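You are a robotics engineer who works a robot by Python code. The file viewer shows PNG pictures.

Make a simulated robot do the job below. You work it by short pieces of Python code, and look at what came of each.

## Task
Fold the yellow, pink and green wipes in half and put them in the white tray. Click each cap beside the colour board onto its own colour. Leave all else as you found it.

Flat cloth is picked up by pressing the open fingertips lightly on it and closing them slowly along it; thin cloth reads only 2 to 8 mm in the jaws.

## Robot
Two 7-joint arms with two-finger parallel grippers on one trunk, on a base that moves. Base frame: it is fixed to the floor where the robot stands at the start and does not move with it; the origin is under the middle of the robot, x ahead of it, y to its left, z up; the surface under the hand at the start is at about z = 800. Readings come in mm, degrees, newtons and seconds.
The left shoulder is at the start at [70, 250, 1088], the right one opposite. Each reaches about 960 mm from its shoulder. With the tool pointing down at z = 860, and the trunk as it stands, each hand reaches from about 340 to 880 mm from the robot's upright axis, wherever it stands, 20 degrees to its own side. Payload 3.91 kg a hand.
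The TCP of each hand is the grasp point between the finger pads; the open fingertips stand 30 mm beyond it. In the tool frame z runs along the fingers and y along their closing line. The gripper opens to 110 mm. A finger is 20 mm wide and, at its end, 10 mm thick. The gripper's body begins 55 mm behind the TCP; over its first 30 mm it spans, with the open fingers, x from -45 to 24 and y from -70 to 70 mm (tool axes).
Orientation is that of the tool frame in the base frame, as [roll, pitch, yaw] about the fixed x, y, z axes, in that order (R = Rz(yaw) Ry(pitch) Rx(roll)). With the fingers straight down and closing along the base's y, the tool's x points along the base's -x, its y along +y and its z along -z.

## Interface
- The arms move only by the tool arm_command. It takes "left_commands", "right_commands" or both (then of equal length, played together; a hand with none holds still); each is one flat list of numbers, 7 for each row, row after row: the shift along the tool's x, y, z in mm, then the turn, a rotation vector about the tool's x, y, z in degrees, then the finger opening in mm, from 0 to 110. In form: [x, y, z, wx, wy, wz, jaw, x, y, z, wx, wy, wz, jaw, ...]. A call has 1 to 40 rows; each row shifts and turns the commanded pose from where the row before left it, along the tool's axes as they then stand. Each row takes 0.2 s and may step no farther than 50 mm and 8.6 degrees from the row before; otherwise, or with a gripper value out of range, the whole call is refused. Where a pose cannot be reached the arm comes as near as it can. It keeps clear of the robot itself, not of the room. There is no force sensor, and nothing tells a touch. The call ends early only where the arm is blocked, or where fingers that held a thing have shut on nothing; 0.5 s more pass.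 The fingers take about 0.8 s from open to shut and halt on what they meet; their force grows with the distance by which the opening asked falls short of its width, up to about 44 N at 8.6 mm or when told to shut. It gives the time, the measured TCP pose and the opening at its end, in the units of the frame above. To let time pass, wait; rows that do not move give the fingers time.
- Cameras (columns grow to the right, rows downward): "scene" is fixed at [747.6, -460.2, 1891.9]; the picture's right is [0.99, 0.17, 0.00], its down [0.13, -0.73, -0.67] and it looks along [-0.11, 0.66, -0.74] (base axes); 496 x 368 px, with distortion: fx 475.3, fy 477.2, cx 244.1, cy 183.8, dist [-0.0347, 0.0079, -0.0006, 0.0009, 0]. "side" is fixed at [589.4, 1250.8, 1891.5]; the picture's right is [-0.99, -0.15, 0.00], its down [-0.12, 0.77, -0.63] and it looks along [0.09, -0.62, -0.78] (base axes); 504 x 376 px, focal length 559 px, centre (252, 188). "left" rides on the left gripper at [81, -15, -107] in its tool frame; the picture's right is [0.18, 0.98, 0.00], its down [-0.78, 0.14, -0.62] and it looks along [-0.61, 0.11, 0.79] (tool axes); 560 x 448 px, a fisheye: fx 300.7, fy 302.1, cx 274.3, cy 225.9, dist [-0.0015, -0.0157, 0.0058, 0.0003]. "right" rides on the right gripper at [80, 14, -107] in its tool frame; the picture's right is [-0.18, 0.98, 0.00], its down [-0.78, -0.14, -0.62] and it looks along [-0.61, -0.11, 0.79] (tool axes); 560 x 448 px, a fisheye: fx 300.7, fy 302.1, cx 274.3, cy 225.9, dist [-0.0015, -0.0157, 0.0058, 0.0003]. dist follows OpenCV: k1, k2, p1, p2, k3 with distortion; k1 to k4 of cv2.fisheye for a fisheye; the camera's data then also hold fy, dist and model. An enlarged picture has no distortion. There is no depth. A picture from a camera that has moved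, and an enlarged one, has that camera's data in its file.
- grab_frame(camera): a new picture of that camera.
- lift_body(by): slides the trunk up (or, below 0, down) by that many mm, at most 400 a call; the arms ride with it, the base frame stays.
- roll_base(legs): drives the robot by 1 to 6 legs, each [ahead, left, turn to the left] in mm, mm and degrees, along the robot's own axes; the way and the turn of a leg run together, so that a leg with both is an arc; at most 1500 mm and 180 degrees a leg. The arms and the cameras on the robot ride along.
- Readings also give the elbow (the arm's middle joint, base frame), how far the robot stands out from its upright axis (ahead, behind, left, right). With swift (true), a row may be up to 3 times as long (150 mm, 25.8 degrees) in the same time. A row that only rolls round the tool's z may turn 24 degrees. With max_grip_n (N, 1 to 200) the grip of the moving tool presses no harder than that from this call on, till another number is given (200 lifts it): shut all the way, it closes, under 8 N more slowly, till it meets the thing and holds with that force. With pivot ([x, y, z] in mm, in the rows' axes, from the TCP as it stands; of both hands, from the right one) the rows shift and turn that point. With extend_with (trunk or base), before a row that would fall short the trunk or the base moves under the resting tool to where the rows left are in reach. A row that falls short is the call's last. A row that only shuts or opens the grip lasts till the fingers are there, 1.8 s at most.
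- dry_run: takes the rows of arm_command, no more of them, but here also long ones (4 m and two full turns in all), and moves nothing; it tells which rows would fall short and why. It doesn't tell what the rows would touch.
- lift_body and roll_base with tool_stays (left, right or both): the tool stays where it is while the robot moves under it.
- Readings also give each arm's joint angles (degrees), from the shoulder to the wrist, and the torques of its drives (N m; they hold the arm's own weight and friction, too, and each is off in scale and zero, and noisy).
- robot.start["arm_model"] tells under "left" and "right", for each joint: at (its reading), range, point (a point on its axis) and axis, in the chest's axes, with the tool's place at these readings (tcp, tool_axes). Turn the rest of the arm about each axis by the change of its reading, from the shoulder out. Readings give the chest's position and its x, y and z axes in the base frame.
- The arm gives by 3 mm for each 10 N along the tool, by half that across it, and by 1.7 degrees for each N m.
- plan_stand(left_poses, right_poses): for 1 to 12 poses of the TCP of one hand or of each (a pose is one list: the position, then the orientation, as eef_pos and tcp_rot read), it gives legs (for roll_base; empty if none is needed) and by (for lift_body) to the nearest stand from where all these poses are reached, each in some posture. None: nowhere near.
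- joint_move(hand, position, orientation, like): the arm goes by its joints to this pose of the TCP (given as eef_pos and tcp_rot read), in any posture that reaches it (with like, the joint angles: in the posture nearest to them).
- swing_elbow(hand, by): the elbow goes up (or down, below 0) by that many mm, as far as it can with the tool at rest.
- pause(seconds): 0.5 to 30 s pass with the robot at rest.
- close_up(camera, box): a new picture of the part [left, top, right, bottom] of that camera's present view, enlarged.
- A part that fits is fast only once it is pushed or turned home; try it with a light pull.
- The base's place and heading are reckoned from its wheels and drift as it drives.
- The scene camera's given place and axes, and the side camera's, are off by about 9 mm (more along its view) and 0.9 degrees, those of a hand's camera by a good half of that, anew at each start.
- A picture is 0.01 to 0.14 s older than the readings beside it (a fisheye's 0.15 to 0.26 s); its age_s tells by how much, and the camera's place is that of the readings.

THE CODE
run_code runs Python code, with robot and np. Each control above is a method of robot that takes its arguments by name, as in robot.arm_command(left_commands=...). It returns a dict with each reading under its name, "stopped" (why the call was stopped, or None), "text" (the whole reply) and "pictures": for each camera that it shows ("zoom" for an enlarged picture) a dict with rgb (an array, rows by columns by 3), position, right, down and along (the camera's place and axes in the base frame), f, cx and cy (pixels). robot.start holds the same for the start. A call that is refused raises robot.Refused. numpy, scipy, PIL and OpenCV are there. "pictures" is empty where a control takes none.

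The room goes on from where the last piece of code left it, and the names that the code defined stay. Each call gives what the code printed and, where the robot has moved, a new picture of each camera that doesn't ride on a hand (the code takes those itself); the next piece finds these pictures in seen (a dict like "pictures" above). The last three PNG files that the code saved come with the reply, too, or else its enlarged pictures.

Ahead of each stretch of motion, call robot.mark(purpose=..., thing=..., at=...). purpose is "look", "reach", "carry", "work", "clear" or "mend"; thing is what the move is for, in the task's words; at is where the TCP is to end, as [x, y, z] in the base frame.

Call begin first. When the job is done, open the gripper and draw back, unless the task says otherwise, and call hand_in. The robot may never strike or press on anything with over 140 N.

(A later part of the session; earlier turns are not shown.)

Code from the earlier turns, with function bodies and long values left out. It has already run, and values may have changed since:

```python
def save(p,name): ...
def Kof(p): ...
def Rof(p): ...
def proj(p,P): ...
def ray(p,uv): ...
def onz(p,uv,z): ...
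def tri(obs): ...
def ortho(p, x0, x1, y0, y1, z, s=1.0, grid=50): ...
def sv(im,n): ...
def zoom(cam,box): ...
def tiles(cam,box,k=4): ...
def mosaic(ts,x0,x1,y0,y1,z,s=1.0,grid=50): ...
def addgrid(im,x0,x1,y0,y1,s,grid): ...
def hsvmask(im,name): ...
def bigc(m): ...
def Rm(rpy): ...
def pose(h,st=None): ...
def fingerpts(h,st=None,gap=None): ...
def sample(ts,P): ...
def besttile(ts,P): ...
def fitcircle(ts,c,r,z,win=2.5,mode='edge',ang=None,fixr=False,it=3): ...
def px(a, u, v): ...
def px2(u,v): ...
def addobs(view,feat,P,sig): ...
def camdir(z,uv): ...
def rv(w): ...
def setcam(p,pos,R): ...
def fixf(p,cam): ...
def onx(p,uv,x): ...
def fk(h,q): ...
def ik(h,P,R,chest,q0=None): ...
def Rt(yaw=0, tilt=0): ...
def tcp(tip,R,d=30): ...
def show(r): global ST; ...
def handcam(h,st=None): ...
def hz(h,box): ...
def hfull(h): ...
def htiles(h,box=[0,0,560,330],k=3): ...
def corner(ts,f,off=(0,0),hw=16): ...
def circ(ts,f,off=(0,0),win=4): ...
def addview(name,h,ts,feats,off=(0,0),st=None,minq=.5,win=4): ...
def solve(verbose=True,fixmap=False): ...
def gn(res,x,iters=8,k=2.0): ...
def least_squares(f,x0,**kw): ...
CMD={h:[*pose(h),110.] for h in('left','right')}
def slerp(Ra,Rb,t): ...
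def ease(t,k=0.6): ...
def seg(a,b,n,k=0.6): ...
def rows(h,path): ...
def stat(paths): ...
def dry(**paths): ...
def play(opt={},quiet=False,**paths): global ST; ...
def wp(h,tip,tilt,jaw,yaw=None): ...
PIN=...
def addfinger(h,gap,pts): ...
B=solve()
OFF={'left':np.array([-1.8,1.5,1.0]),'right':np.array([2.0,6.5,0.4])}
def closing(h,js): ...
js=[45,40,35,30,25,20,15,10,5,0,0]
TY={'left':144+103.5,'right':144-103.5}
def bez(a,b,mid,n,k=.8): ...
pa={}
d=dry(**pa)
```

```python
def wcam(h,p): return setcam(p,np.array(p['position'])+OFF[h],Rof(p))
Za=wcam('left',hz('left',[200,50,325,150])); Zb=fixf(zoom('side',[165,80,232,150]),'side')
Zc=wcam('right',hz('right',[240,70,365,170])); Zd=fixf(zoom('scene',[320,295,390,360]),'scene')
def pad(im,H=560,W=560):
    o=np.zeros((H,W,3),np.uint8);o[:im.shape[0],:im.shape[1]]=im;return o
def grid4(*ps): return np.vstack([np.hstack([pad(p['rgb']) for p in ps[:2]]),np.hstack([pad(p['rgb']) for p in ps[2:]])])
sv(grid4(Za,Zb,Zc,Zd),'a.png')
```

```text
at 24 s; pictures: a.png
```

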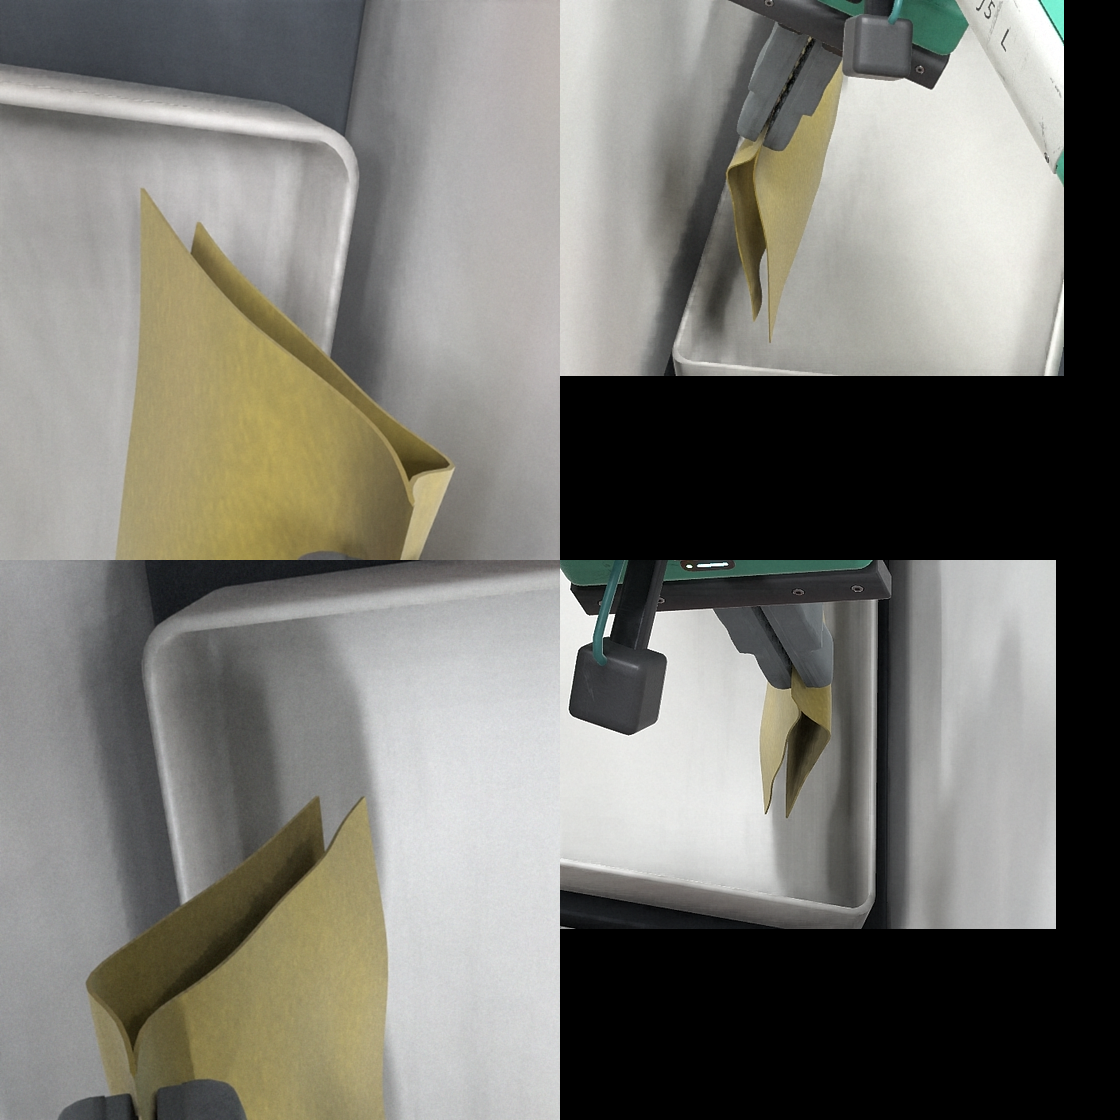

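```python
print(tri([(Za,(143,187)),(Zb,(770-560,343))]))
print(tri([(Za,(199,222)),(Zb,(754-560,321))]))
print(tri([(Zc,(363,796-560)),(Zd,(767-560,814-560))]))
print(tri([(Zc,(318,796-560)),(Zd,(788-560,818-560))]))
print(tri([(Za,(452,465)),(Zb,(728-560,172))]),tri([(Zc,(88,985-560)),(Zd,(831-560,735-560))]))
print('rim',onz(Za,[(100,100),(250,128),(345,260)],830).round(1),onz(Zc,[(400,592-560),(155,750-560)],830).round(1))
```

```text
(array([892.90640522, 274.14755088, 831.63837943]), [array([-3.7, -0.9]), array([-1.3, -0.5])])
(array([900.11960003, 271.68474675, 843.41379816]), [array([-3.3, -1. ]), array([-1.2, -0.5])])
(array([895.36226789,  29.63066075, 836.28228895]), [array([-0.1,  0.1]), array([-0.1,  0.1])])
(array([903.55579247,  28.55392051, 838.28419449]), [array([-0.,  0.]), array([-0.,  0.])])
(array([905.01588601, 264.33512077, 934.26193054]), [array([-5.1, -4.2]), array([-1.2, -1.5])]) (array([904.40318147,  21.55665064, 932.61440769]), [array([ 0.1, -5.2]), array([ 0.2, -1.8])])
rim [[885.2 286.9 830. ]
 [914.2 285.7 830. ]
 [938.8 264.1 830. ]] [[888.3  -2.6 830. ]
 [940.5  20.3 830. ]]
at 24 s; pictures: none, as the robot has not moved
```

```python
from scipy.interpolate import PchipInterpolator
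def spline(pts,ns):
    # pts: list of [p,R,jaw]; ns: rows per segment; smooth positions
    T=np.r_[0,np.cumsum(ns)]; P=np.array([p[0] for p in pts])
    # ease ends by padding
    f=PchipInterpolator(np.r_[T[0]-1.5,T,T[-1]+1.5],np.vstack([P[0],P,P[-1]])); out=[]
    for i,n in enumerate(ns):
        for k in range(1,n+1): out.append([f(T[i]+k),slerp(pts[i][1],pts[i+1][1],k/n),pts[i][2]+(pts[i+1][2]-pts[i][2])*k/n])
    return out
TY={'left':140+103.5,'right':140-103.5}
def laypath(h,dz=0):
    y=TY[h]
    return spline([CMD[h],wp(h,(910,y,917+dz),30,0),wp(h,(888,y,897+dz),31,0),wp(h,(808,y,818+dz),38,0)],[4,3,9])
pa={h:laypath(h) for h in CMD}
d=dry(**pa)
def look():
    sv(np.hstack([hfull('left')['rgb'],hfull('right')['rgb']]),'a.png')
    sv(np.hstack([zoom('side',[150,50,290,170])['rgb'][:368],zoom('scene',[250,230,430,368])['rgb'][:368]]),'b.png')
if 'every row' in d['text']:
    robot.mark(purpose='carry',thing='yellow wipe',at=pa['left'][-1][0].round().tolist())
    r=play(**pa); look()
```

```text
left 16 rows; max step 17.2 1.3
right 16 rows; max step 17.2 1.3
every row is in reach
t 27.2 left [789.6 241.  840.8] meas-cmd [-1.7 -1.   0.2] [0.4 0.1 0.1] gap 1.9 q [65, 2, -83, 77, 28, -81, -13] el [552, 593, 1001] tq [24.68, -5.59, 7.62, 3.2, -0.71, -0.21, -0.17]
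t 27.2 right [786.3  30.4 841.9] meas-cmd [-1.2  0.4  0.7] [ 0.   0.1 -0.1] gap 1.9 q [66, 56, -84, 102, 41, -56, -30] el [401, -216, 1070] tq [19.09, 5.62, 9.73, 1.18, -0.45, 0.25, -0.23]
at 27 s; pictures: scene, side, a.png, b.png
```

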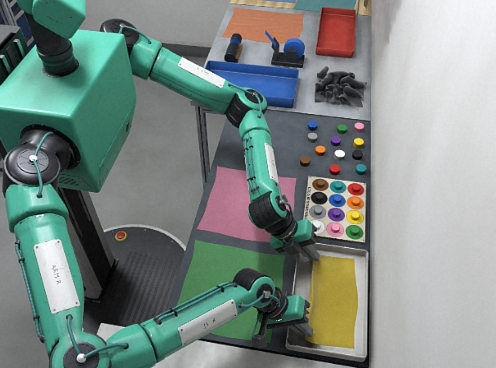

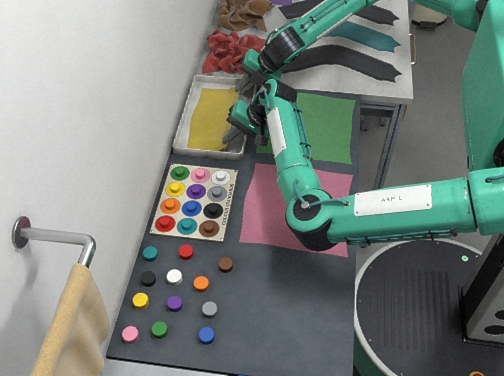

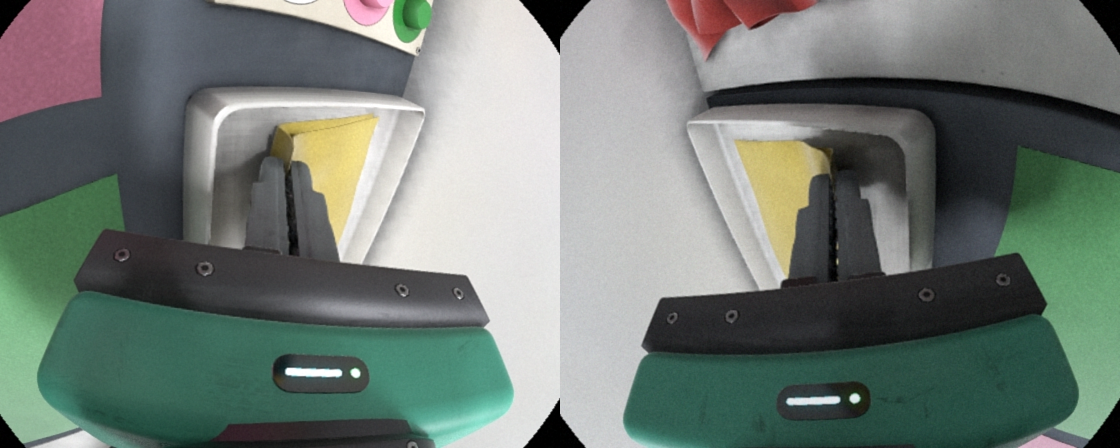

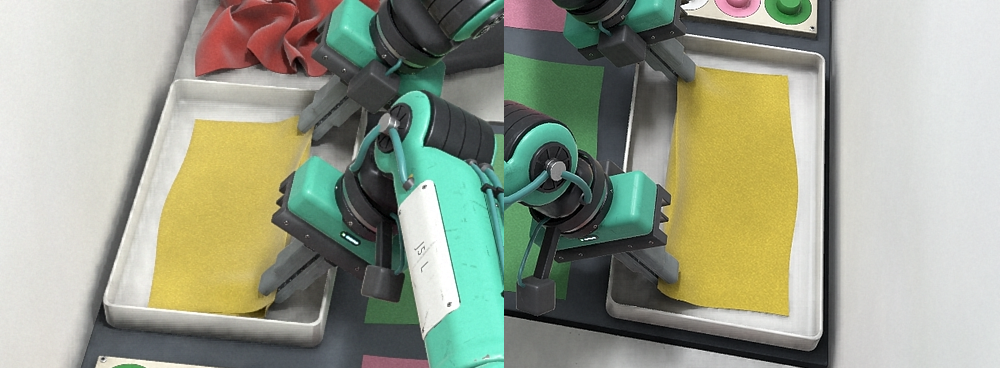

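```python
def release(h,jaw=18):
    p,R,_=CMD[h]
    return [[p,R,10],[p,R,jaw],[p,R,jaw]]+seg([p,R,jaw],[p-R[:,2]*50+np.array([0,0,6.]),R,jaw],4,.6)
pa={h:release(h) for h in CMD}
robot.mark(purpose='clear',thing='yellow wipe',at=pa['left'][-1][0].round().tolist())
r=play(**pa); look()
```

```text
t 29.6 left [759.2 241.9 886.1] meas-cmd [-1.3 -0.1  0.1] [-0.1  0.2  0.1] gap 17.9 q [67, 3, -81, 86, 29, -88, -11] el [557, 604, 1012] tq [23.2, -5.4, 8.02, 2.94, -0.71, -0.01, -0.1]
t 29.6 right [755.1  29.8 887.4] meas-cmd [-1.6 -0.2  0.8] [ 0.2 -0.2 -0.1] gap 17.9 q [69, 60, -83, 110, 43, -60, -30] el [380, -235, 1089] tq [16.99, 6.06, 9.74, 1.13, -0.53, 0.26, -0.17]
at 30 s; pictures: scene, side, a.png, b.png
```

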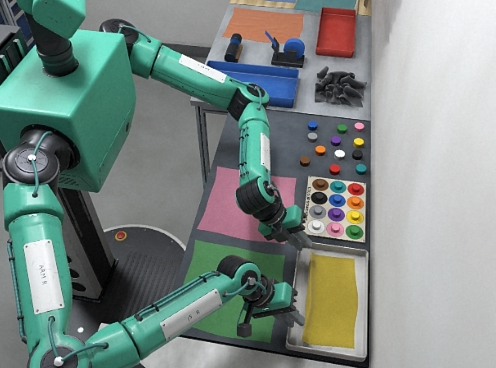

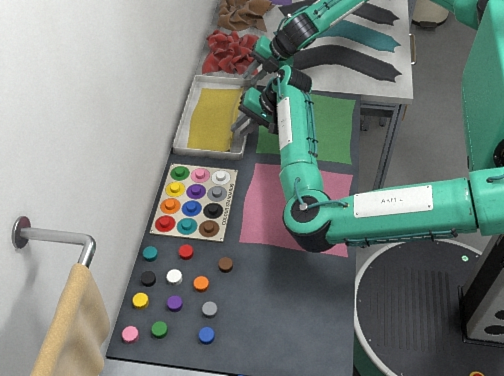

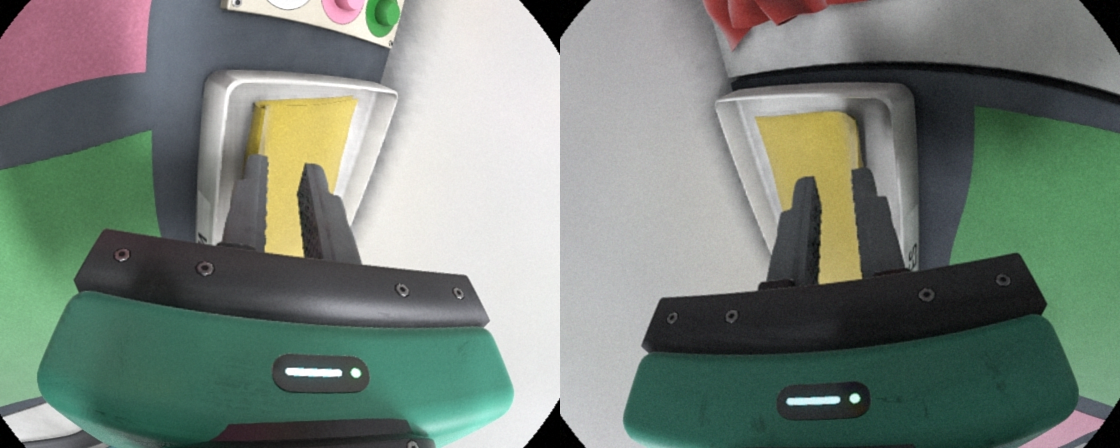

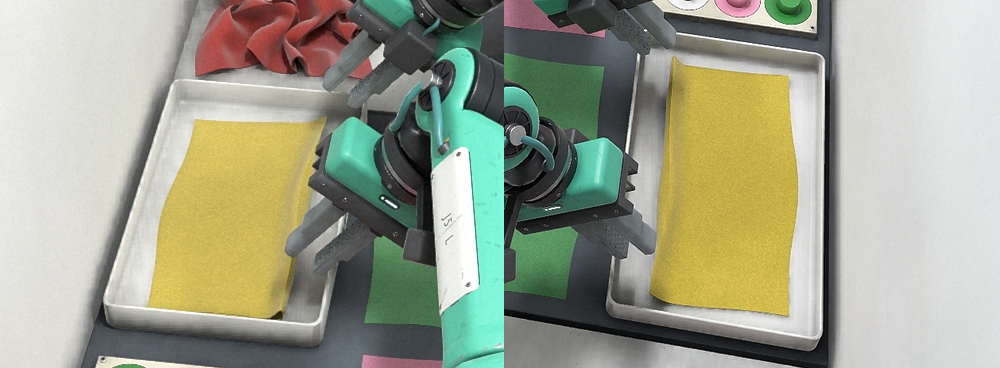

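```python
def trayview(z=805):
    a=[fixf(t,'scene') for t in tiles('scene',[275,232,380,366],4)]; b=[fixf(t,'side') for t in tiles('side',[168,68,262,165],4)]
    return np.hstack([mosaic(a,740,960,-20,310,z,2),mosaic(b,740,960,-20,310,z,2)])
sv(trayview(),'a.png')
sv(np.hstack([hz('left',[235,80,365,160])['rgb'],hz('right',[185,90,315,170])['rgb']]),'b.png')
```

```text
at 30 s; pictures: a.png, b.png
```

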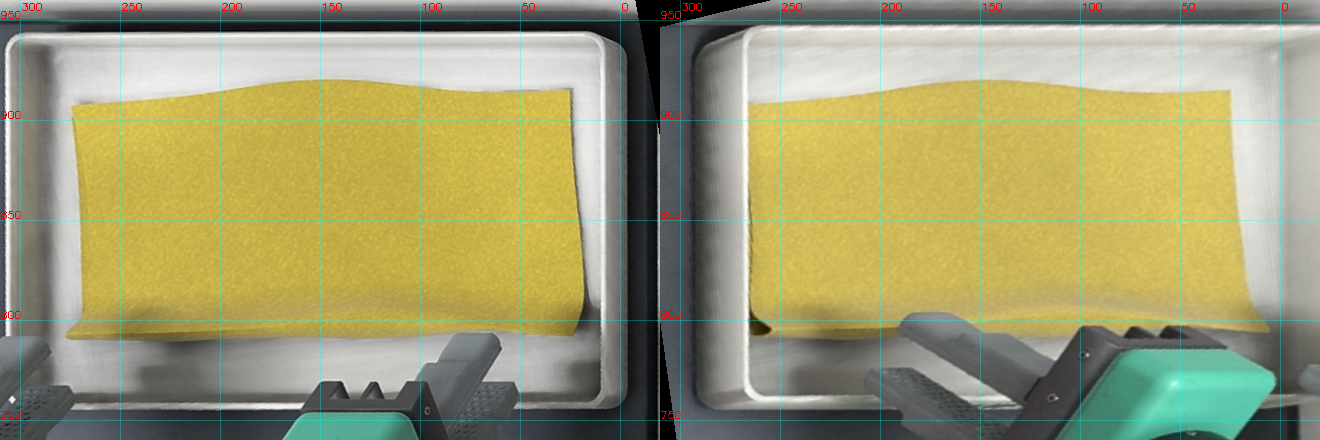

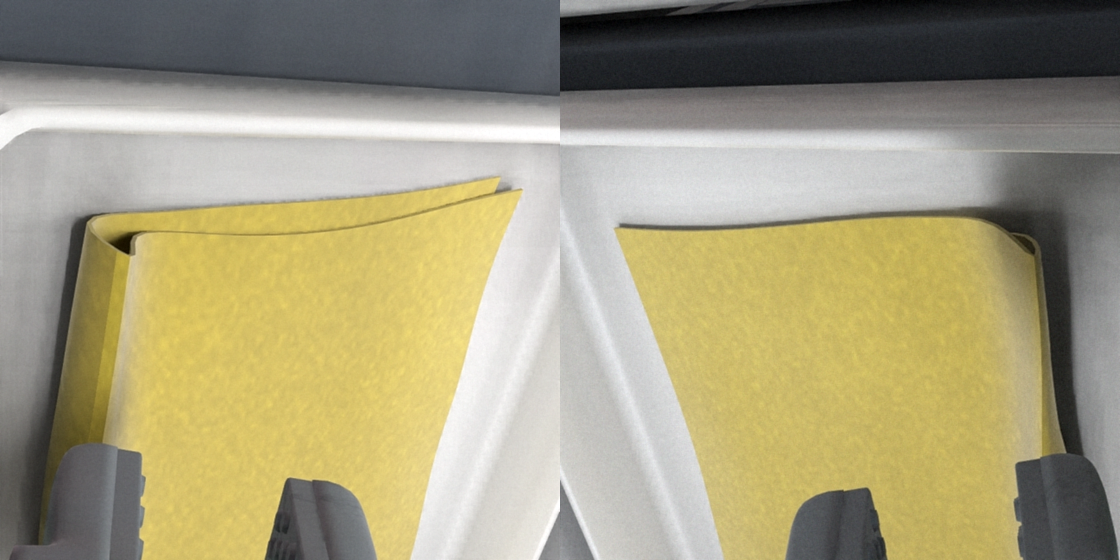

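```python
def topinch(h,w,n=11):
    a=CMD[h]; b=wp(h,(*PIN[w][h],828),0,50); c=wp(h,(*PIN[w][h],799.3),0,50)
    mid=(a[0]+b[0])/2+np.array([-30,0,45.])
    p=bez(a,b,mid,n,.7)
    return p+seg(b,c,4,.7)
pa={h:topinch(h,'pink') for h in CMD}
d=dry(**pa)
if 'every row' in d['text']:
    robot.mark(purpose='reach',thing='pink wipe',at=pa['left'][-1][0].round().tolist())
    r=play(**pa)
    HL=htiles('left',[0,0,560,280]);HR=htiles('right',[0,0,560,280])
    sv(np.hstack([mosaic(HL,430,830,260,590,801,1.6),mosaic(HR,430,830,240,570,801,1.6)]),'b.png')
```

```text
left 15 rows; max step 39.1 4.7
right 15 rows; max step 39.0 4.7
every row is in reach
t 33.9 left [600.5 517.2 829.1] meas-cmd [-0.8  0.2  0.8] [-0.  0. -0.] gap 50.2 q [54, 42, -69, 116, 64, -97, -22] el [445, 853, 986] tq [17.86, 1.43, 6.69, 3.36, -0.3, -0.15, -0.01]
t 33.9 right [591.6 303.3 831.8] meas-cmd [-1.4  1.3  2.9] [-0.1  0.  -0.2] gap 49.9 q [68, 27, -86, 110, 69, -91, -8] el [518, -61, 1026] tq [18.5, 1.06, 7.3, 1.47, -0.26, 0.15, -0.2]
at 34 s; pictures: scene, side, b.png
```

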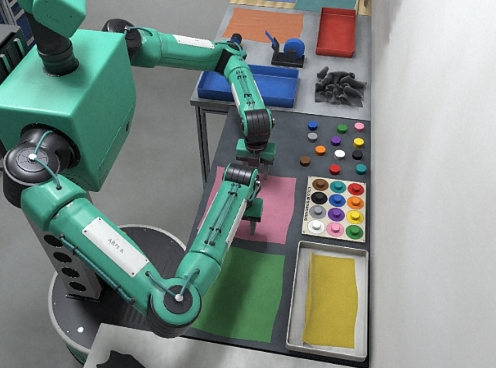

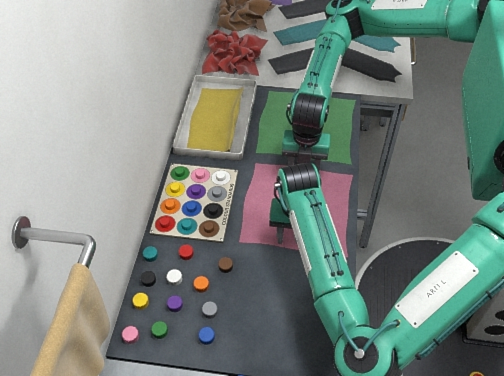

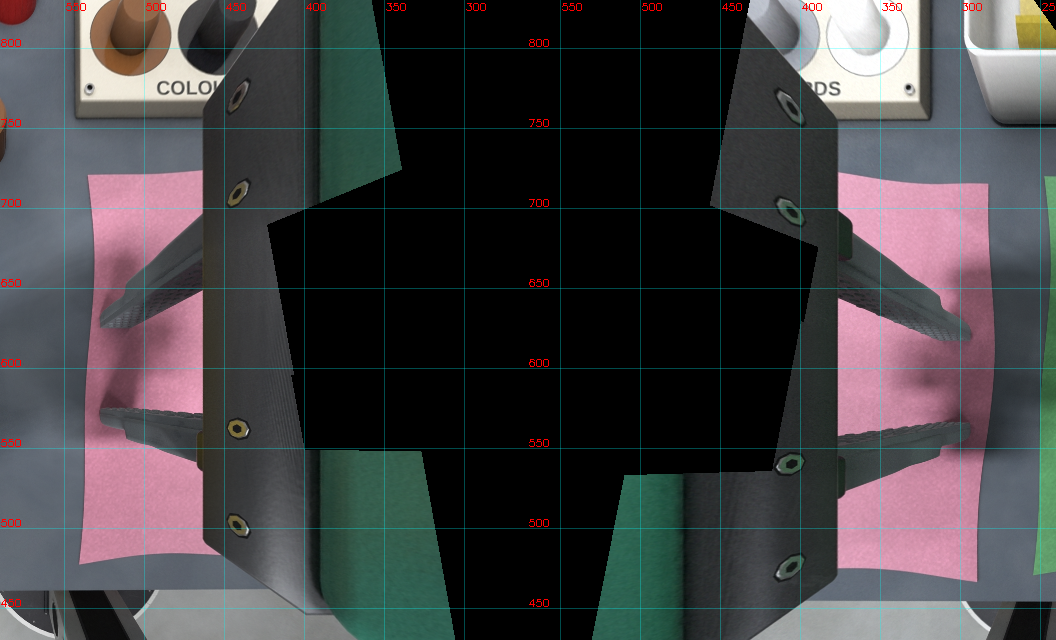

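```python
def localoff(h,ts,feats,off=(0,0)):
    # translation-only true-told from features seen in ts
    A=np.zeros((3,3));b=np.zeros(3)
    for f in feats:
        if f.startswith('w_'): P=corner(ts,f,off)
        else:
            P,q=circ(ts,f,off)
            if q<.5: continue
        c=np.array(ts[0]['position']); d=(P-c)/np.linalg.norm(P-c); M=np.eye(3)-np.outer(d,d); A+=M; b+=M@(B['P'][f]-c)
    return np.linalg.solve(A,b)
print(localoff('left',HL,['w_pink_fl','w_pink_nl'],(2,-3)), localoff('right',HR,['w_pink_fr','w_pink_nr'],(-2,-7)))
```

```text
[-2.20755254  5.41349839  4.02282095] [3.08891022 7.34883439 0.56502981]
at 34 s; pictures: none, as the robot has not moved
```

```python
robot.mark(purpose='work',thing='pink wipe',at=[601,514,826])
OFF['left']=np.array([-2.2,5.0,4.0]); OFF['right']=np.array([2.2,7.0,0.5])
a=CMD['left']; b=[a[0]+np.array([0,-2.5,-3.3]),a[1],50]
pl_=seg(a,b,2); 
pa={'left':pl_+[[b[0],b[1],j] for j in [50]+js],'right':closing('right',[50,50,50]+js)}
r=play(**pa)
sv(np.hstack([hfull('left')['rgb'],hfull('right')['rgb']]),'a.png')
```

```text
t 38.6 left [601.3 513.8 828.5] meas-cmd [ 0.  -0.7  3.5] [ 0.1 -0.3  0.1] gap 1.9 q [54, 41, -70, 116, 64, -96, -21] el [448, 851, 988] tq [14.47, 2.0, 4.28, 2.82, 0.24, -0.11, -0.05]
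t 38.6 right [591.2 303.5 831.7] meas-cmd [-1.8  1.5  2.8] [-0.2  0.1 -0.3] gap 1.9 q [68, 27, -86, 110, 69, -91, -8] el [519, -60, 1026] tq [18.62, 0.62, 7.44, 1.14, -0.12, 0.16, -0.16]
at 39 s; pictures: scene, side, a.png
```

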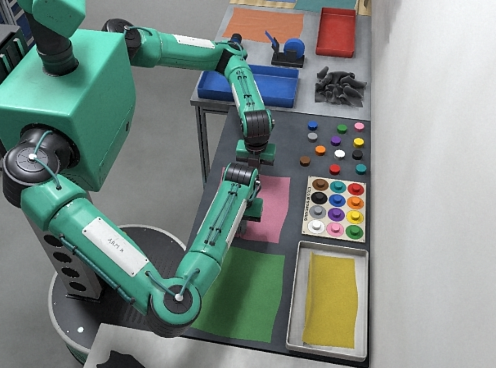

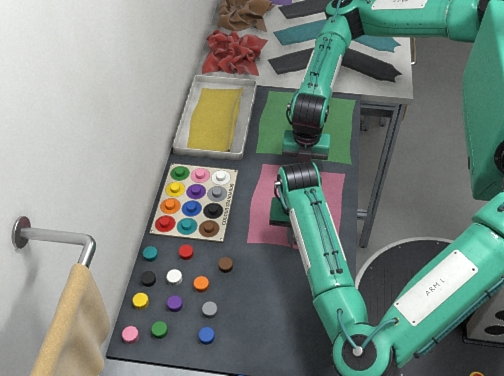

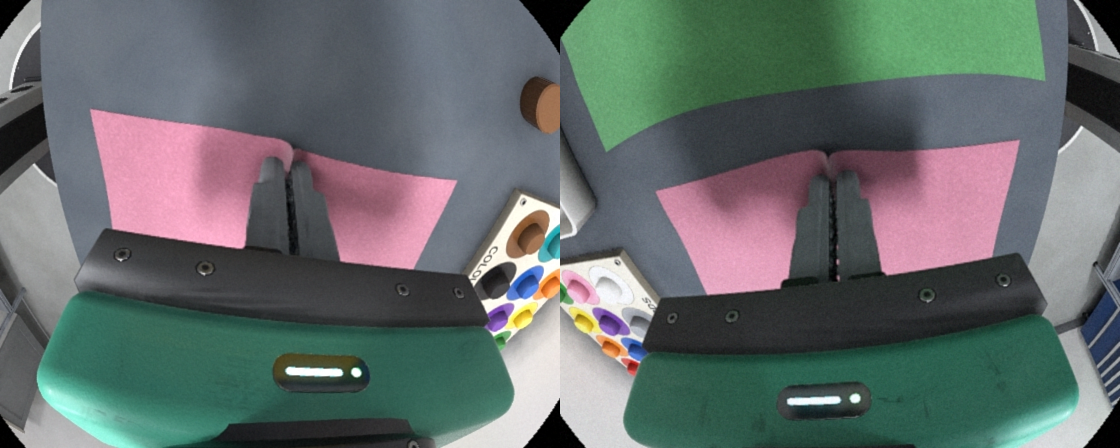

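```python
OFF_T={'left':np.array([-1.8,1.5,1.0]),'right':np.array([2.0,6.5,0.4])}
def liftcarry(h,w,n=14):
    a=CMD[h]; b=[a[0]+np.array([0,0,160.]),a[1],0]
    OFF[h]=OFF_T[h].copy(); c=wp(h,(893,TY[h],954),25,0)
    up=seg(a,b,9,.7)
    return up+bez(b,c,(b[0]+c[0])/2+np.array([0,-20,8.]),n,.9)
pa={h:liftcarry(h,'pink',16) for h in CMD}
d=dry(**pa)
if 'every row' in d['text']:
    robot.mark(purpose='carry',thing='pink wipe',at=pa['left'][-1][0].round().tolist())
    r=play(**pa)
    Za=wcam('left',hz('left',[200,50,325,150])); Zb=fixf(zoom('side',[165,80,232,150]),'side')
    Zc=wcam('right',hz('right',[240,70,365,170])); Zd=fixf(zoom('scene',[320,295,390,360]),'scene')
    sv(grid4(Za,Zb,Zc,Zd),'a.png')
```

```text
left 25 rows; max step 35.5 2.3
right 25 rows; max step 35.8 2.3
every row is in reach
t 44.9 left [880.2 241.5 980.2] meas-cmd [-1.9 -0.5  0. ] [0.2 0.  0.2] gap 1.9 q [84, -5, -79, 53, 57, -82, -32] el [580, 543, 1126] tq [27.63, -2.94, 6.67, 0.72, -0.51, -0.12, -0.02]
t 44.9 right [876.6  30.  981.4] meas-cmd [-1.7  0.   0.6] [-0.1  0.  -0.1] gap 1.9 q [81, 44, -77, 80, 68, -75, -54] el [477, -162, 1123] tq [23.95, 2.03, 9.61, 0.06, -0.35, 0.33, -0.19]
at 45 s; pictures: scene, side, a.png
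```

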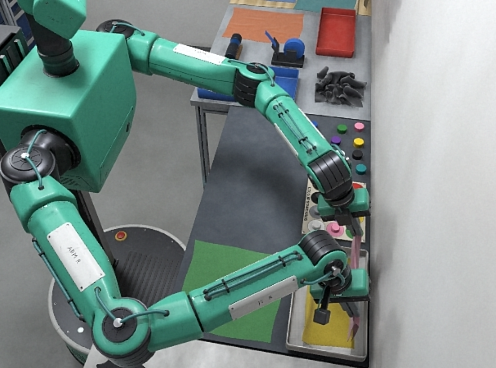

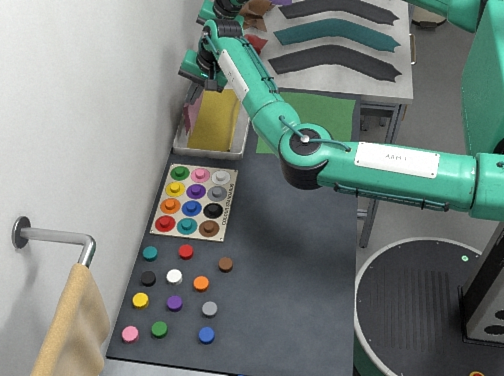

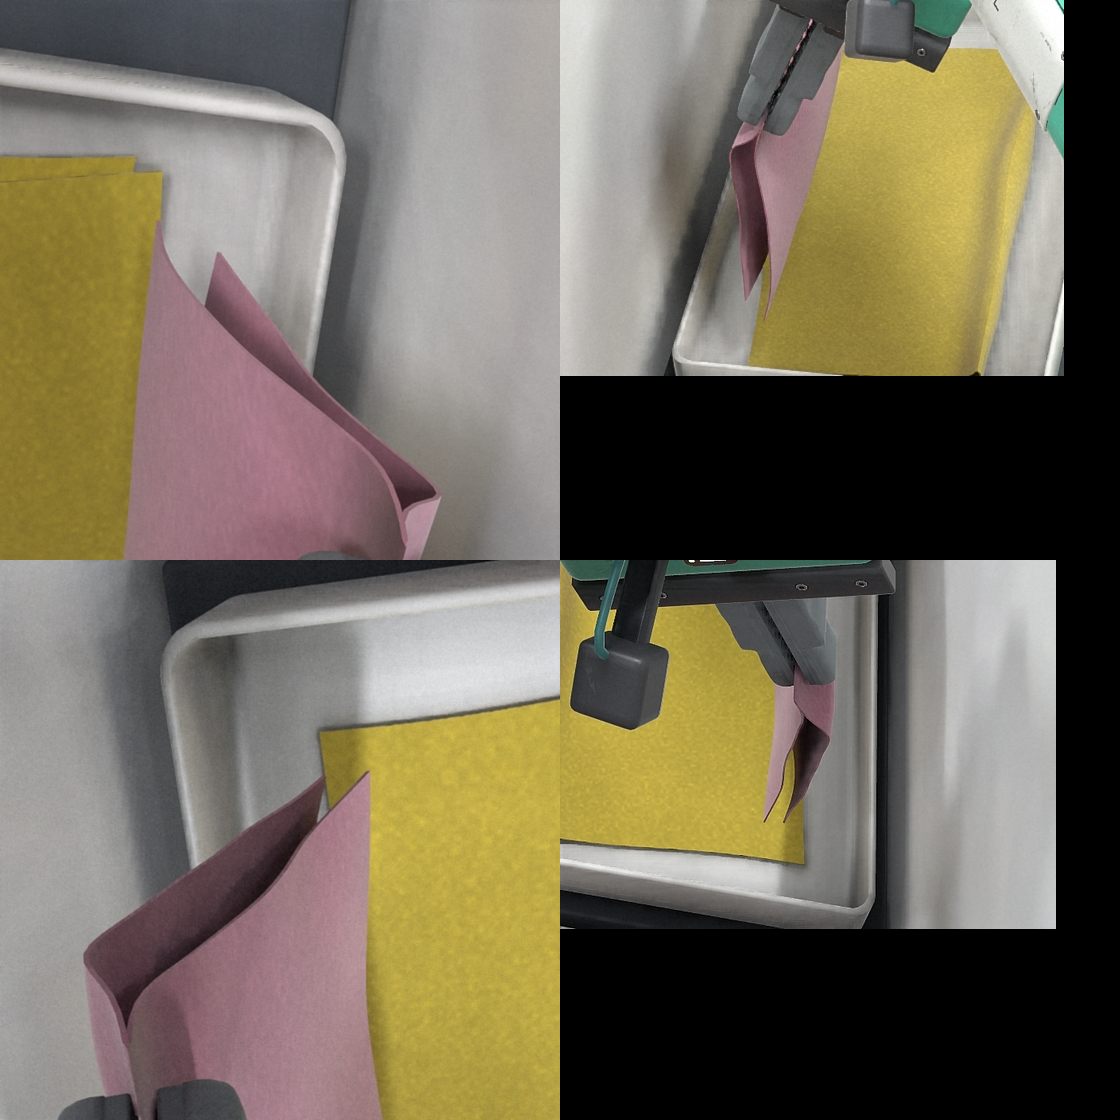

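```python
def laypath2(h,x0,z0,x1,z1,t1):
    y=TY[h]
    return spline([CMD[h],wp(h,(x0,y,z0),28,0),wp(h,(x0-22,y,z0-19),31,0),wp(h,(x1,y,z1),t1,0)],[4,3,9])
pa={h:laypath2(h,900,922,799,831,44) for h in CMD}
d=dry(**pa)
if 'every row' in d['text']:
    robot.mark(purpose='carry',thing='pink wipe',at=pa['left'][-1][0].round().tolist())
    r=play(**pa); look()
```

```text
left 16 rows; max step 16.8 1.4
right 16 rows; max step 16.8 1.4
every row is in reach
t 49.1 left [778.7 241.1 851.9] meas-cmd [-1.3 -0.9  0.3] [ 0.2 -0.  -0.2] gap 1.9 q [72, 3, -94, 82, 29, -79, -2] el [568, 602, 1043] tq [23.87, -4.35, 7.93, 1.91, -0.93, -0.4, -0.02]
t 49.1 right [774.6  30.  853.4] meas-cmd [-1.6  0.   1.2] [-0.   0.1  0.2] gap 1.9 q [62, 58, -80, 106, 32, -55, -26] el [381, -226, 1060] tq [17.77, 6.92, 9.55, 1.16, -0.49, 0.16, -0.28]
at 49 s; pictures: scene, side, a.png, b.png
```

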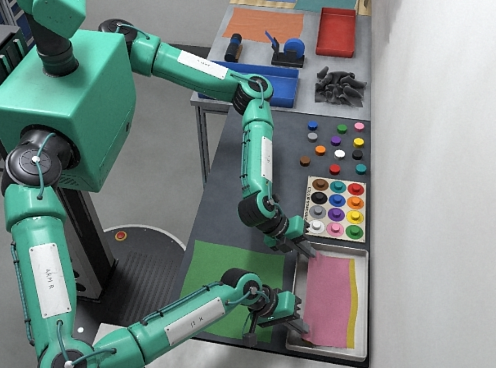

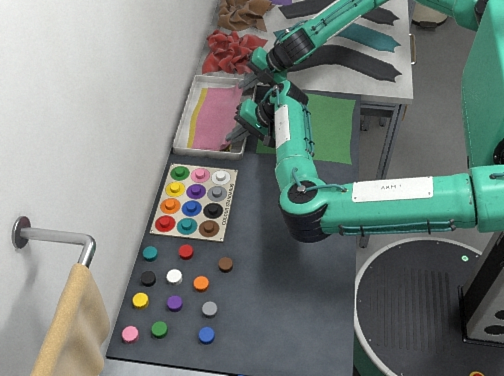

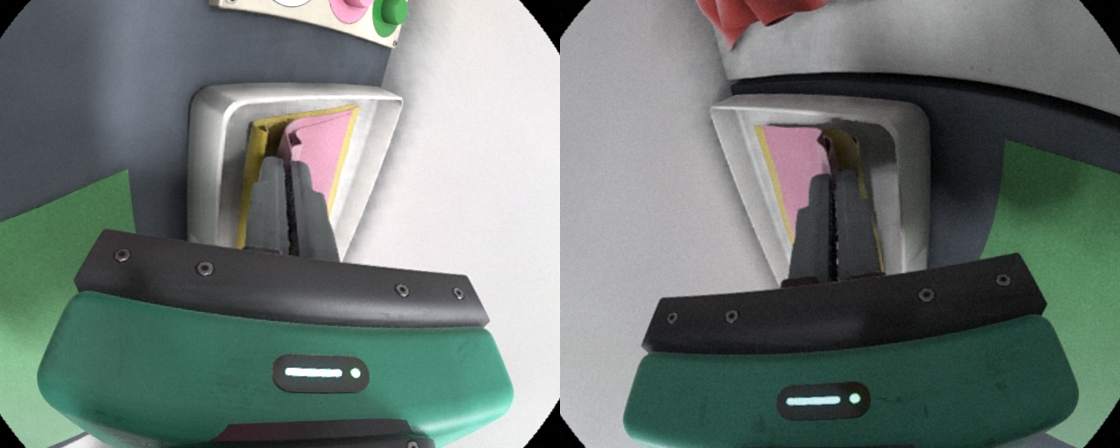

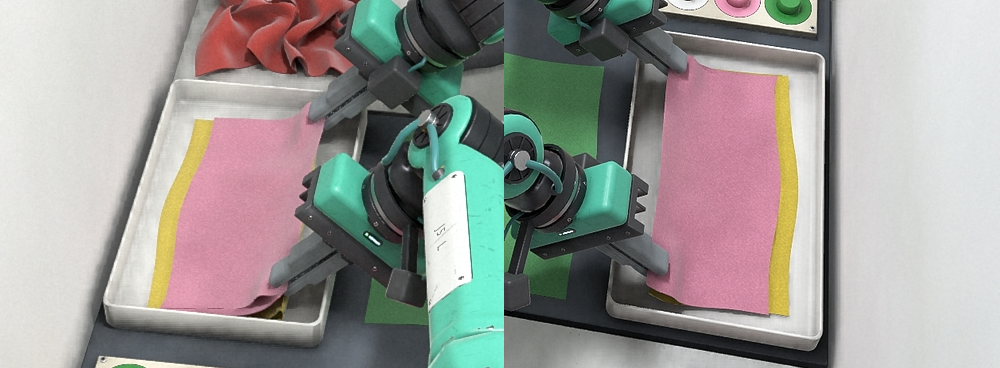

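```python
pa={h:release(h,15) for h in CMD}
robot.mark(purpose='clear',thing='pink wipe',at=pa['left'][-1][0].round().tolist())
r=play(**pa)
sv(trayview(808),'a.png')
sv(np.hstack([hz('left',[235,80,365,160])['rgb'],hz('right',[185,90,315,170])['rgb']]),'b.png')
```

```text
t 51.6 left [744.  242.2 893.4] meas-cmd [-1.2  0.2 -0.1] [-0.2  0.1 -0.2] gap 14.7 q [74, 5, -92, 91, 30, -86, 0] el [572, 613, 1057] tq [23.31, -4.17, 8.1, 1.68, -0.87, -0.3, -0.08]
t 51.6 right [740.3  29.7 894.6] meas-cmd [-1.1 -0.3  0.5] [0.2 0.3 0.2] gap 15.0 q [64, 63, -79, 115, 35, -59, -26] el [360, -243, 1079] tq [16.09, 6.19, 9.03, 1.13, -0.56, 0.35, -0.22]
at 52 s; pictures: scene, side, a.png, b.png
```

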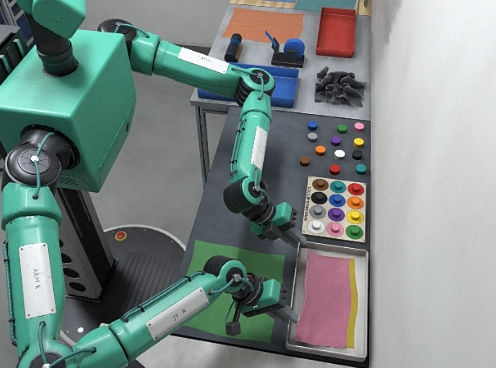

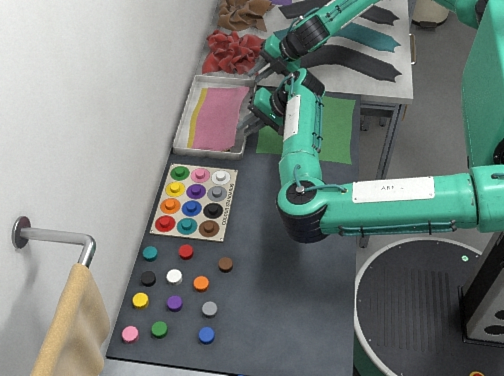

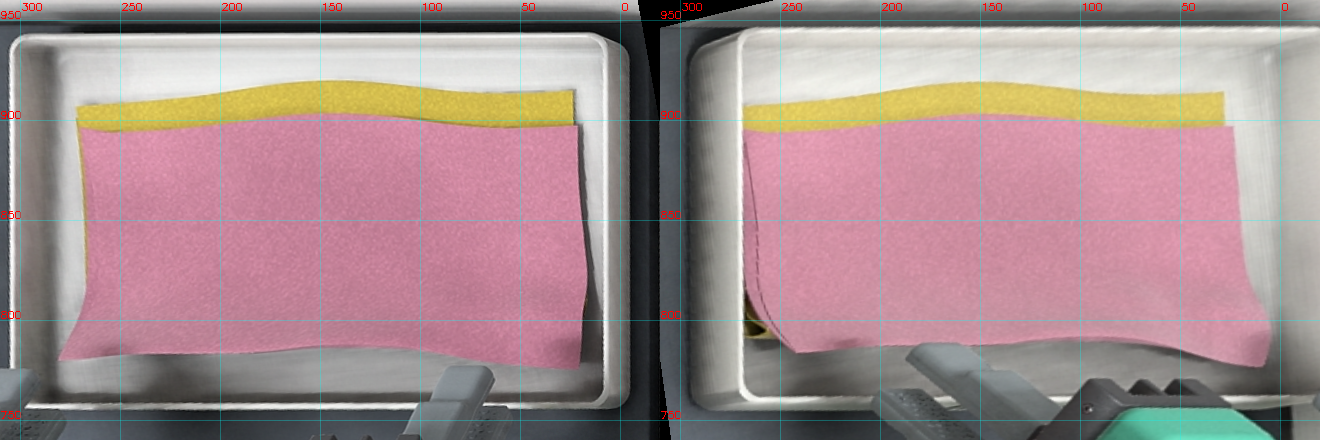

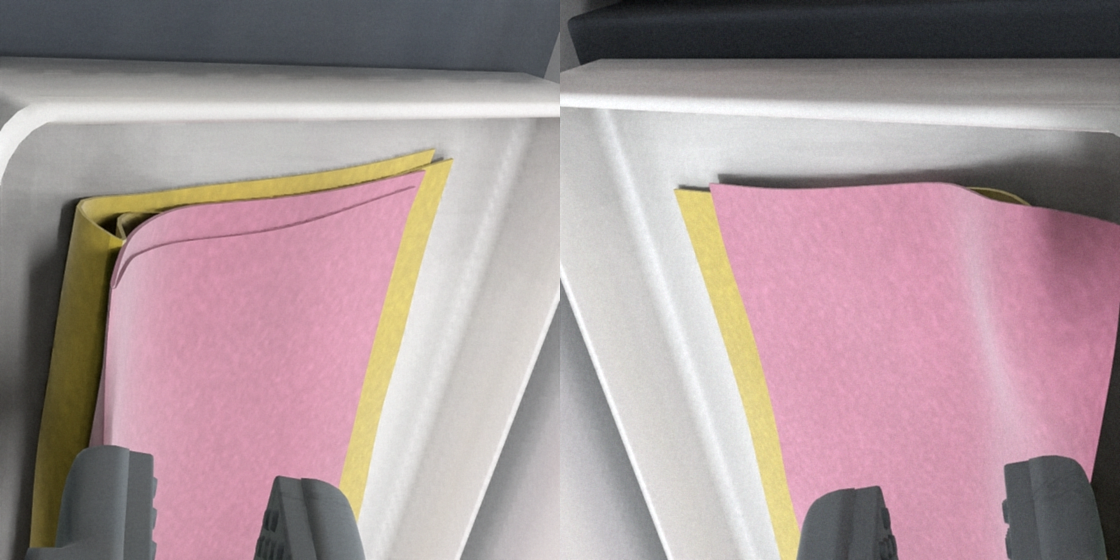

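```python
OFF['left']=np.array([-2.2,5.0,3.2]); OFF['right']=np.array([2.2,6.5,0.3])
def topinch(h,w,n=9):
    a=CMD[h]; b=wp(h,(*PIN[w][h],828),0,50); c=wp(h,(*PIN[w][h],799.5),0,50)
    mid=(a[0]+b[0])/2+np.array([-20,0,25.])
    return bez(a,b,mid,n,.7)+seg(b,c,4,.7)
pa={h:topinch(h,'green',8) for h in CMD}
d=dry(**pa)
if 'every row' in d['text']:
    robot.mark(purpose='reach',thing='green wipe',at=pa['left'][-1][0].round().tolist())
    r=play(**pa)
    HL=htiles('left',[0,0,560,280]);HR=htiles('right',[0,0,560,280])
    sv(np.hstack([mosaic(HL,430,830,-30,300,801,1.6),mosaic(HR,430,830,-40,290,801,1.6)]),'b.png')
    print(localoff('left',HL,['w_green_fl','w_green_nl'],(2,-3)), localoff('right',HR,['w_green_fr','w_green_nr'],(-2,-7)))
```

```text
left 12 rows; max step 25.4 7.3
right 12 rows; max step 26.3 7.3
every row is in reach
t 54.3 left [600.9 229.3 828.1] meas-cmd [-1.3 -0.2  1.8] [ 0.2 -0.1  0.2] gap 49.6 q [64, 2, -83, 90, 64, -96, -5] el [548, 597, 994] tq [19.61, -6.2, 5.96, 3.4, 0.08, -0.23, -0.05]
t 54.3 right [591.9  17.9 831.2] meas-cmd [-0.9 -0.1  2. ] [-0.  -0.2 -0.1] gap 49.9 q [65, 65, -83, 117, 73, -80, -38] el [346, -253, 1090] tq [12.98, 5.75, 7.04, 0.84, 0.08, 0.2, -0.21]
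[-2.16711299  8.33354136  6.31256014] [2.6684392  7.51401291 2.86035562]
at 54 s; pictures: scene, side, b.png
```

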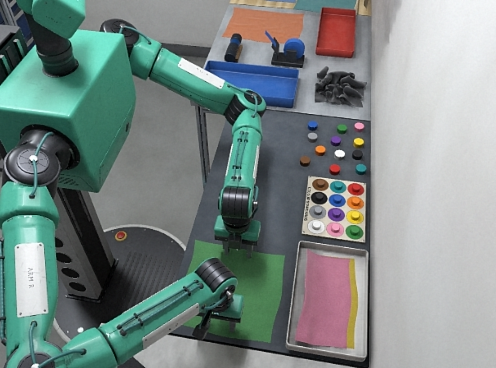

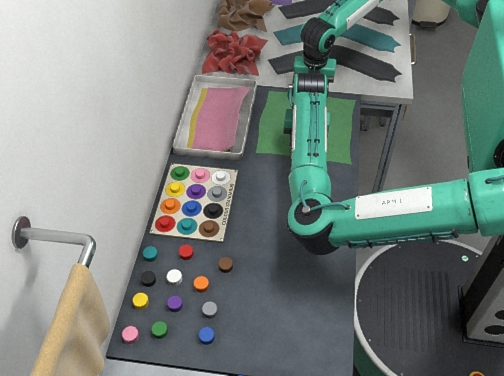

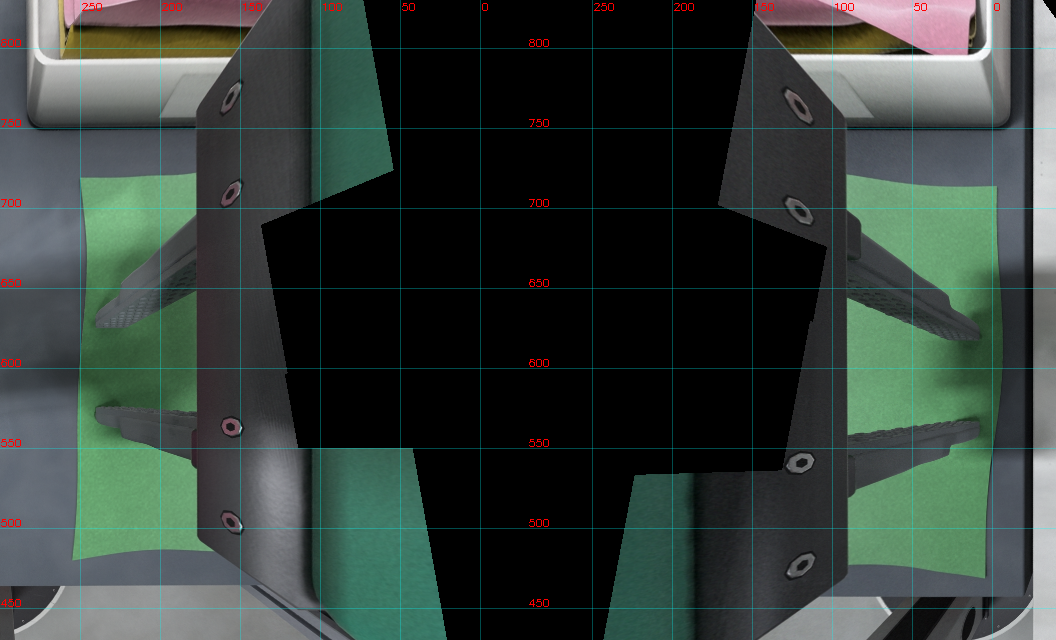

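```python
HL=htiles('left',[0,0,560,280]);HR=htiles('right',[0,0,560,280])
print(localoff('left',HL,['w_green_fl','w_green_nl'],(2,-3)), localoff('right',HR,['w_green_fr','w_green_nr'],(-2,-7)))
r=robot.grab_frame(camera='left'); print({k:v for k,v in r.items() if k not in('pictures','text')}); print(r['pictures']['left']['age_s'],r['pictures']['left']['position'])
sv(np.hstack([hz('left',[170,90,400,274])['rgb'],hz('right',[160,100,390,284])['rgb']]),'a.png')
```

```text
[-2.14254494  8.30882905  6.35928998] [2.72580337 7.62028082 2.92564232]
{'stopped': None, 'taken': ''}
0.201 [585.8 308.8 935.2]
at 54 s; pictures: a.png
```

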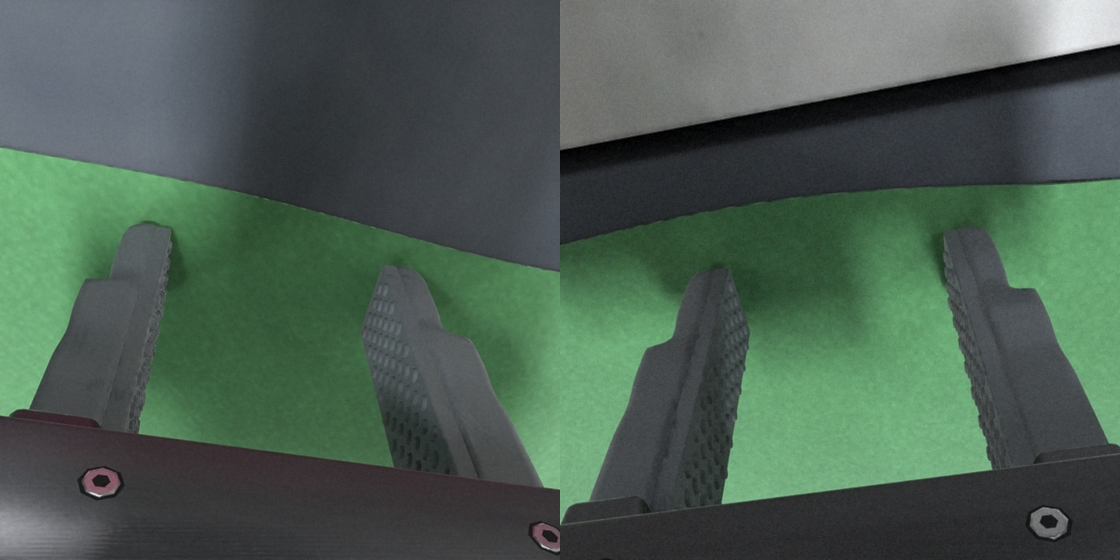

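```python
r=robot.pause(seconds=0.5); show(r); print(r['left_joint torques'],r['right_joint torques'])
HL=htiles('left',[0,0,560,280]);HR=htiles('right',[0,0,560,280])
print(localoff('left',HL,['w_green_fl','w_green_nl'],(2,-3)), localoff('right',HR,['w_green_fr','w_green_nr'],(-2,-7)))
```

```text
t 54.8 stopped None
  left [601.0, 229.2, 828.0] [180.0, -0.2, 90.2] gap 49.6 q [64, 2, -83, 90, 64, -96, -5] el [548, 596, 994]
  right [592.1, 17.9, 831.1] [180.0, -0.1, -90.0] gap 49.9 q [65, 65, -83, 117, 74, -80, -39] el [346, -253, 1090]
[20.06, -6.03, 5.96, 3.1, 0.17, -0.13, 0.0] [13.8, 5.51, 7.18, 1.24, 0.22, 0.09, -0.18]
[-1.83904617  8.4545331   4.58123495] [3.02552962 7.73626604 1.42841177]
at 55 s; pictures: scene, side, 312_zoom.png, 313_zoom.png, 314_zoom.png
```

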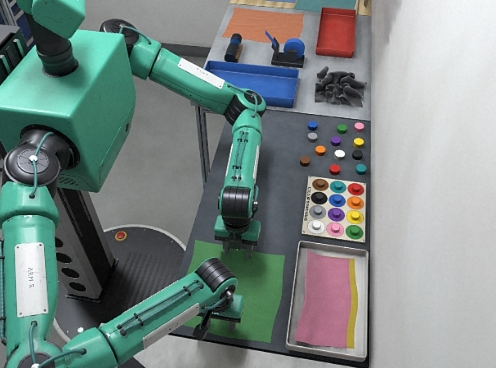

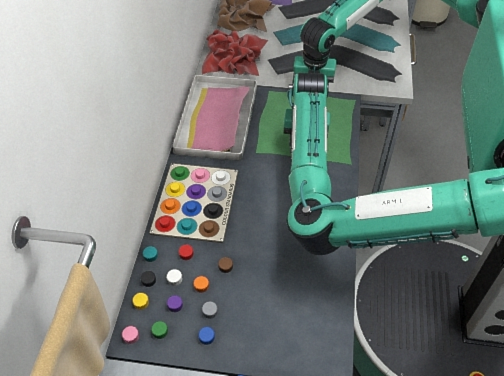

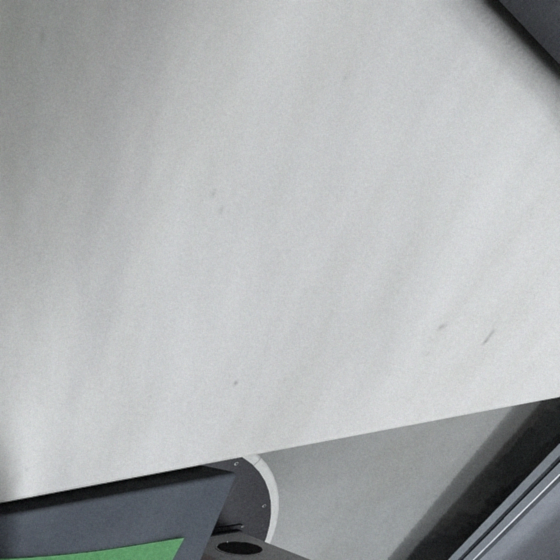

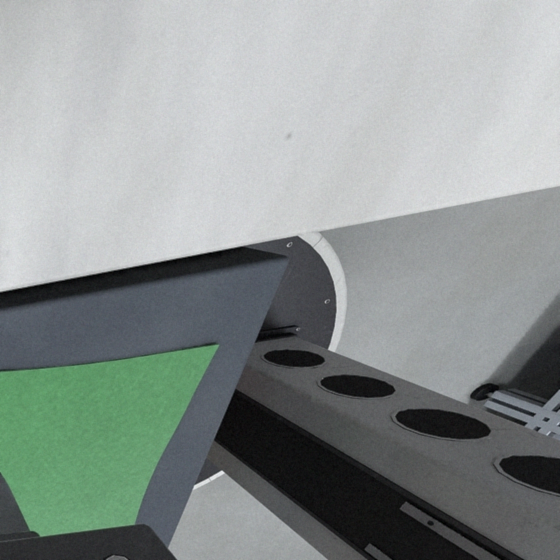

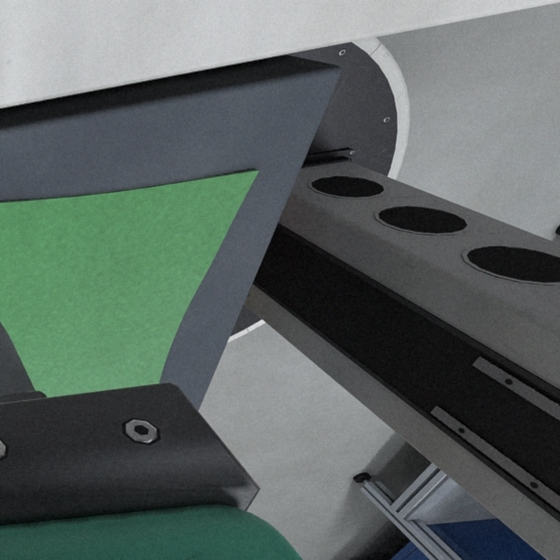

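```python
robot.mark(purpose='work',thing='green wipe',at=[602,229,826])
for_={h:[[CMD[h][0]+np.array([0,0,-1.]),CMD[h][1],j] for j in js] for h in CMD}
r=play(**for_)
sv(np.hstack([hfull('left')['rgb'],hfull('right')['rgb']]),'a.png')
```

```text
t 59.4 left [601.1 228.6 828.2] meas-cmd [-1.1 -0.9  2.9] [0.2 0.2 0.1] gap 1.9 q [64, 2, -83, 89, 64, -96, -5] el [548, 596, 993] tq [19.0, -4.49, 5.84, 2.29, -0.17, -0.11, 0.0]
t 59.4 right [591.6  18.1 831. ] meas-cmd [-1.2  0.1  2.8] [0.1 0.1 0.1] gap 1.9 q [65, 65, -83, 116, 74, -80, -39] el [346, -253, 1090] tq [12.25, 6.0, 7.02, 1.02, 0.08, 0.05, -0.21]
at 59 s; pictures: scene, side, a.png
```

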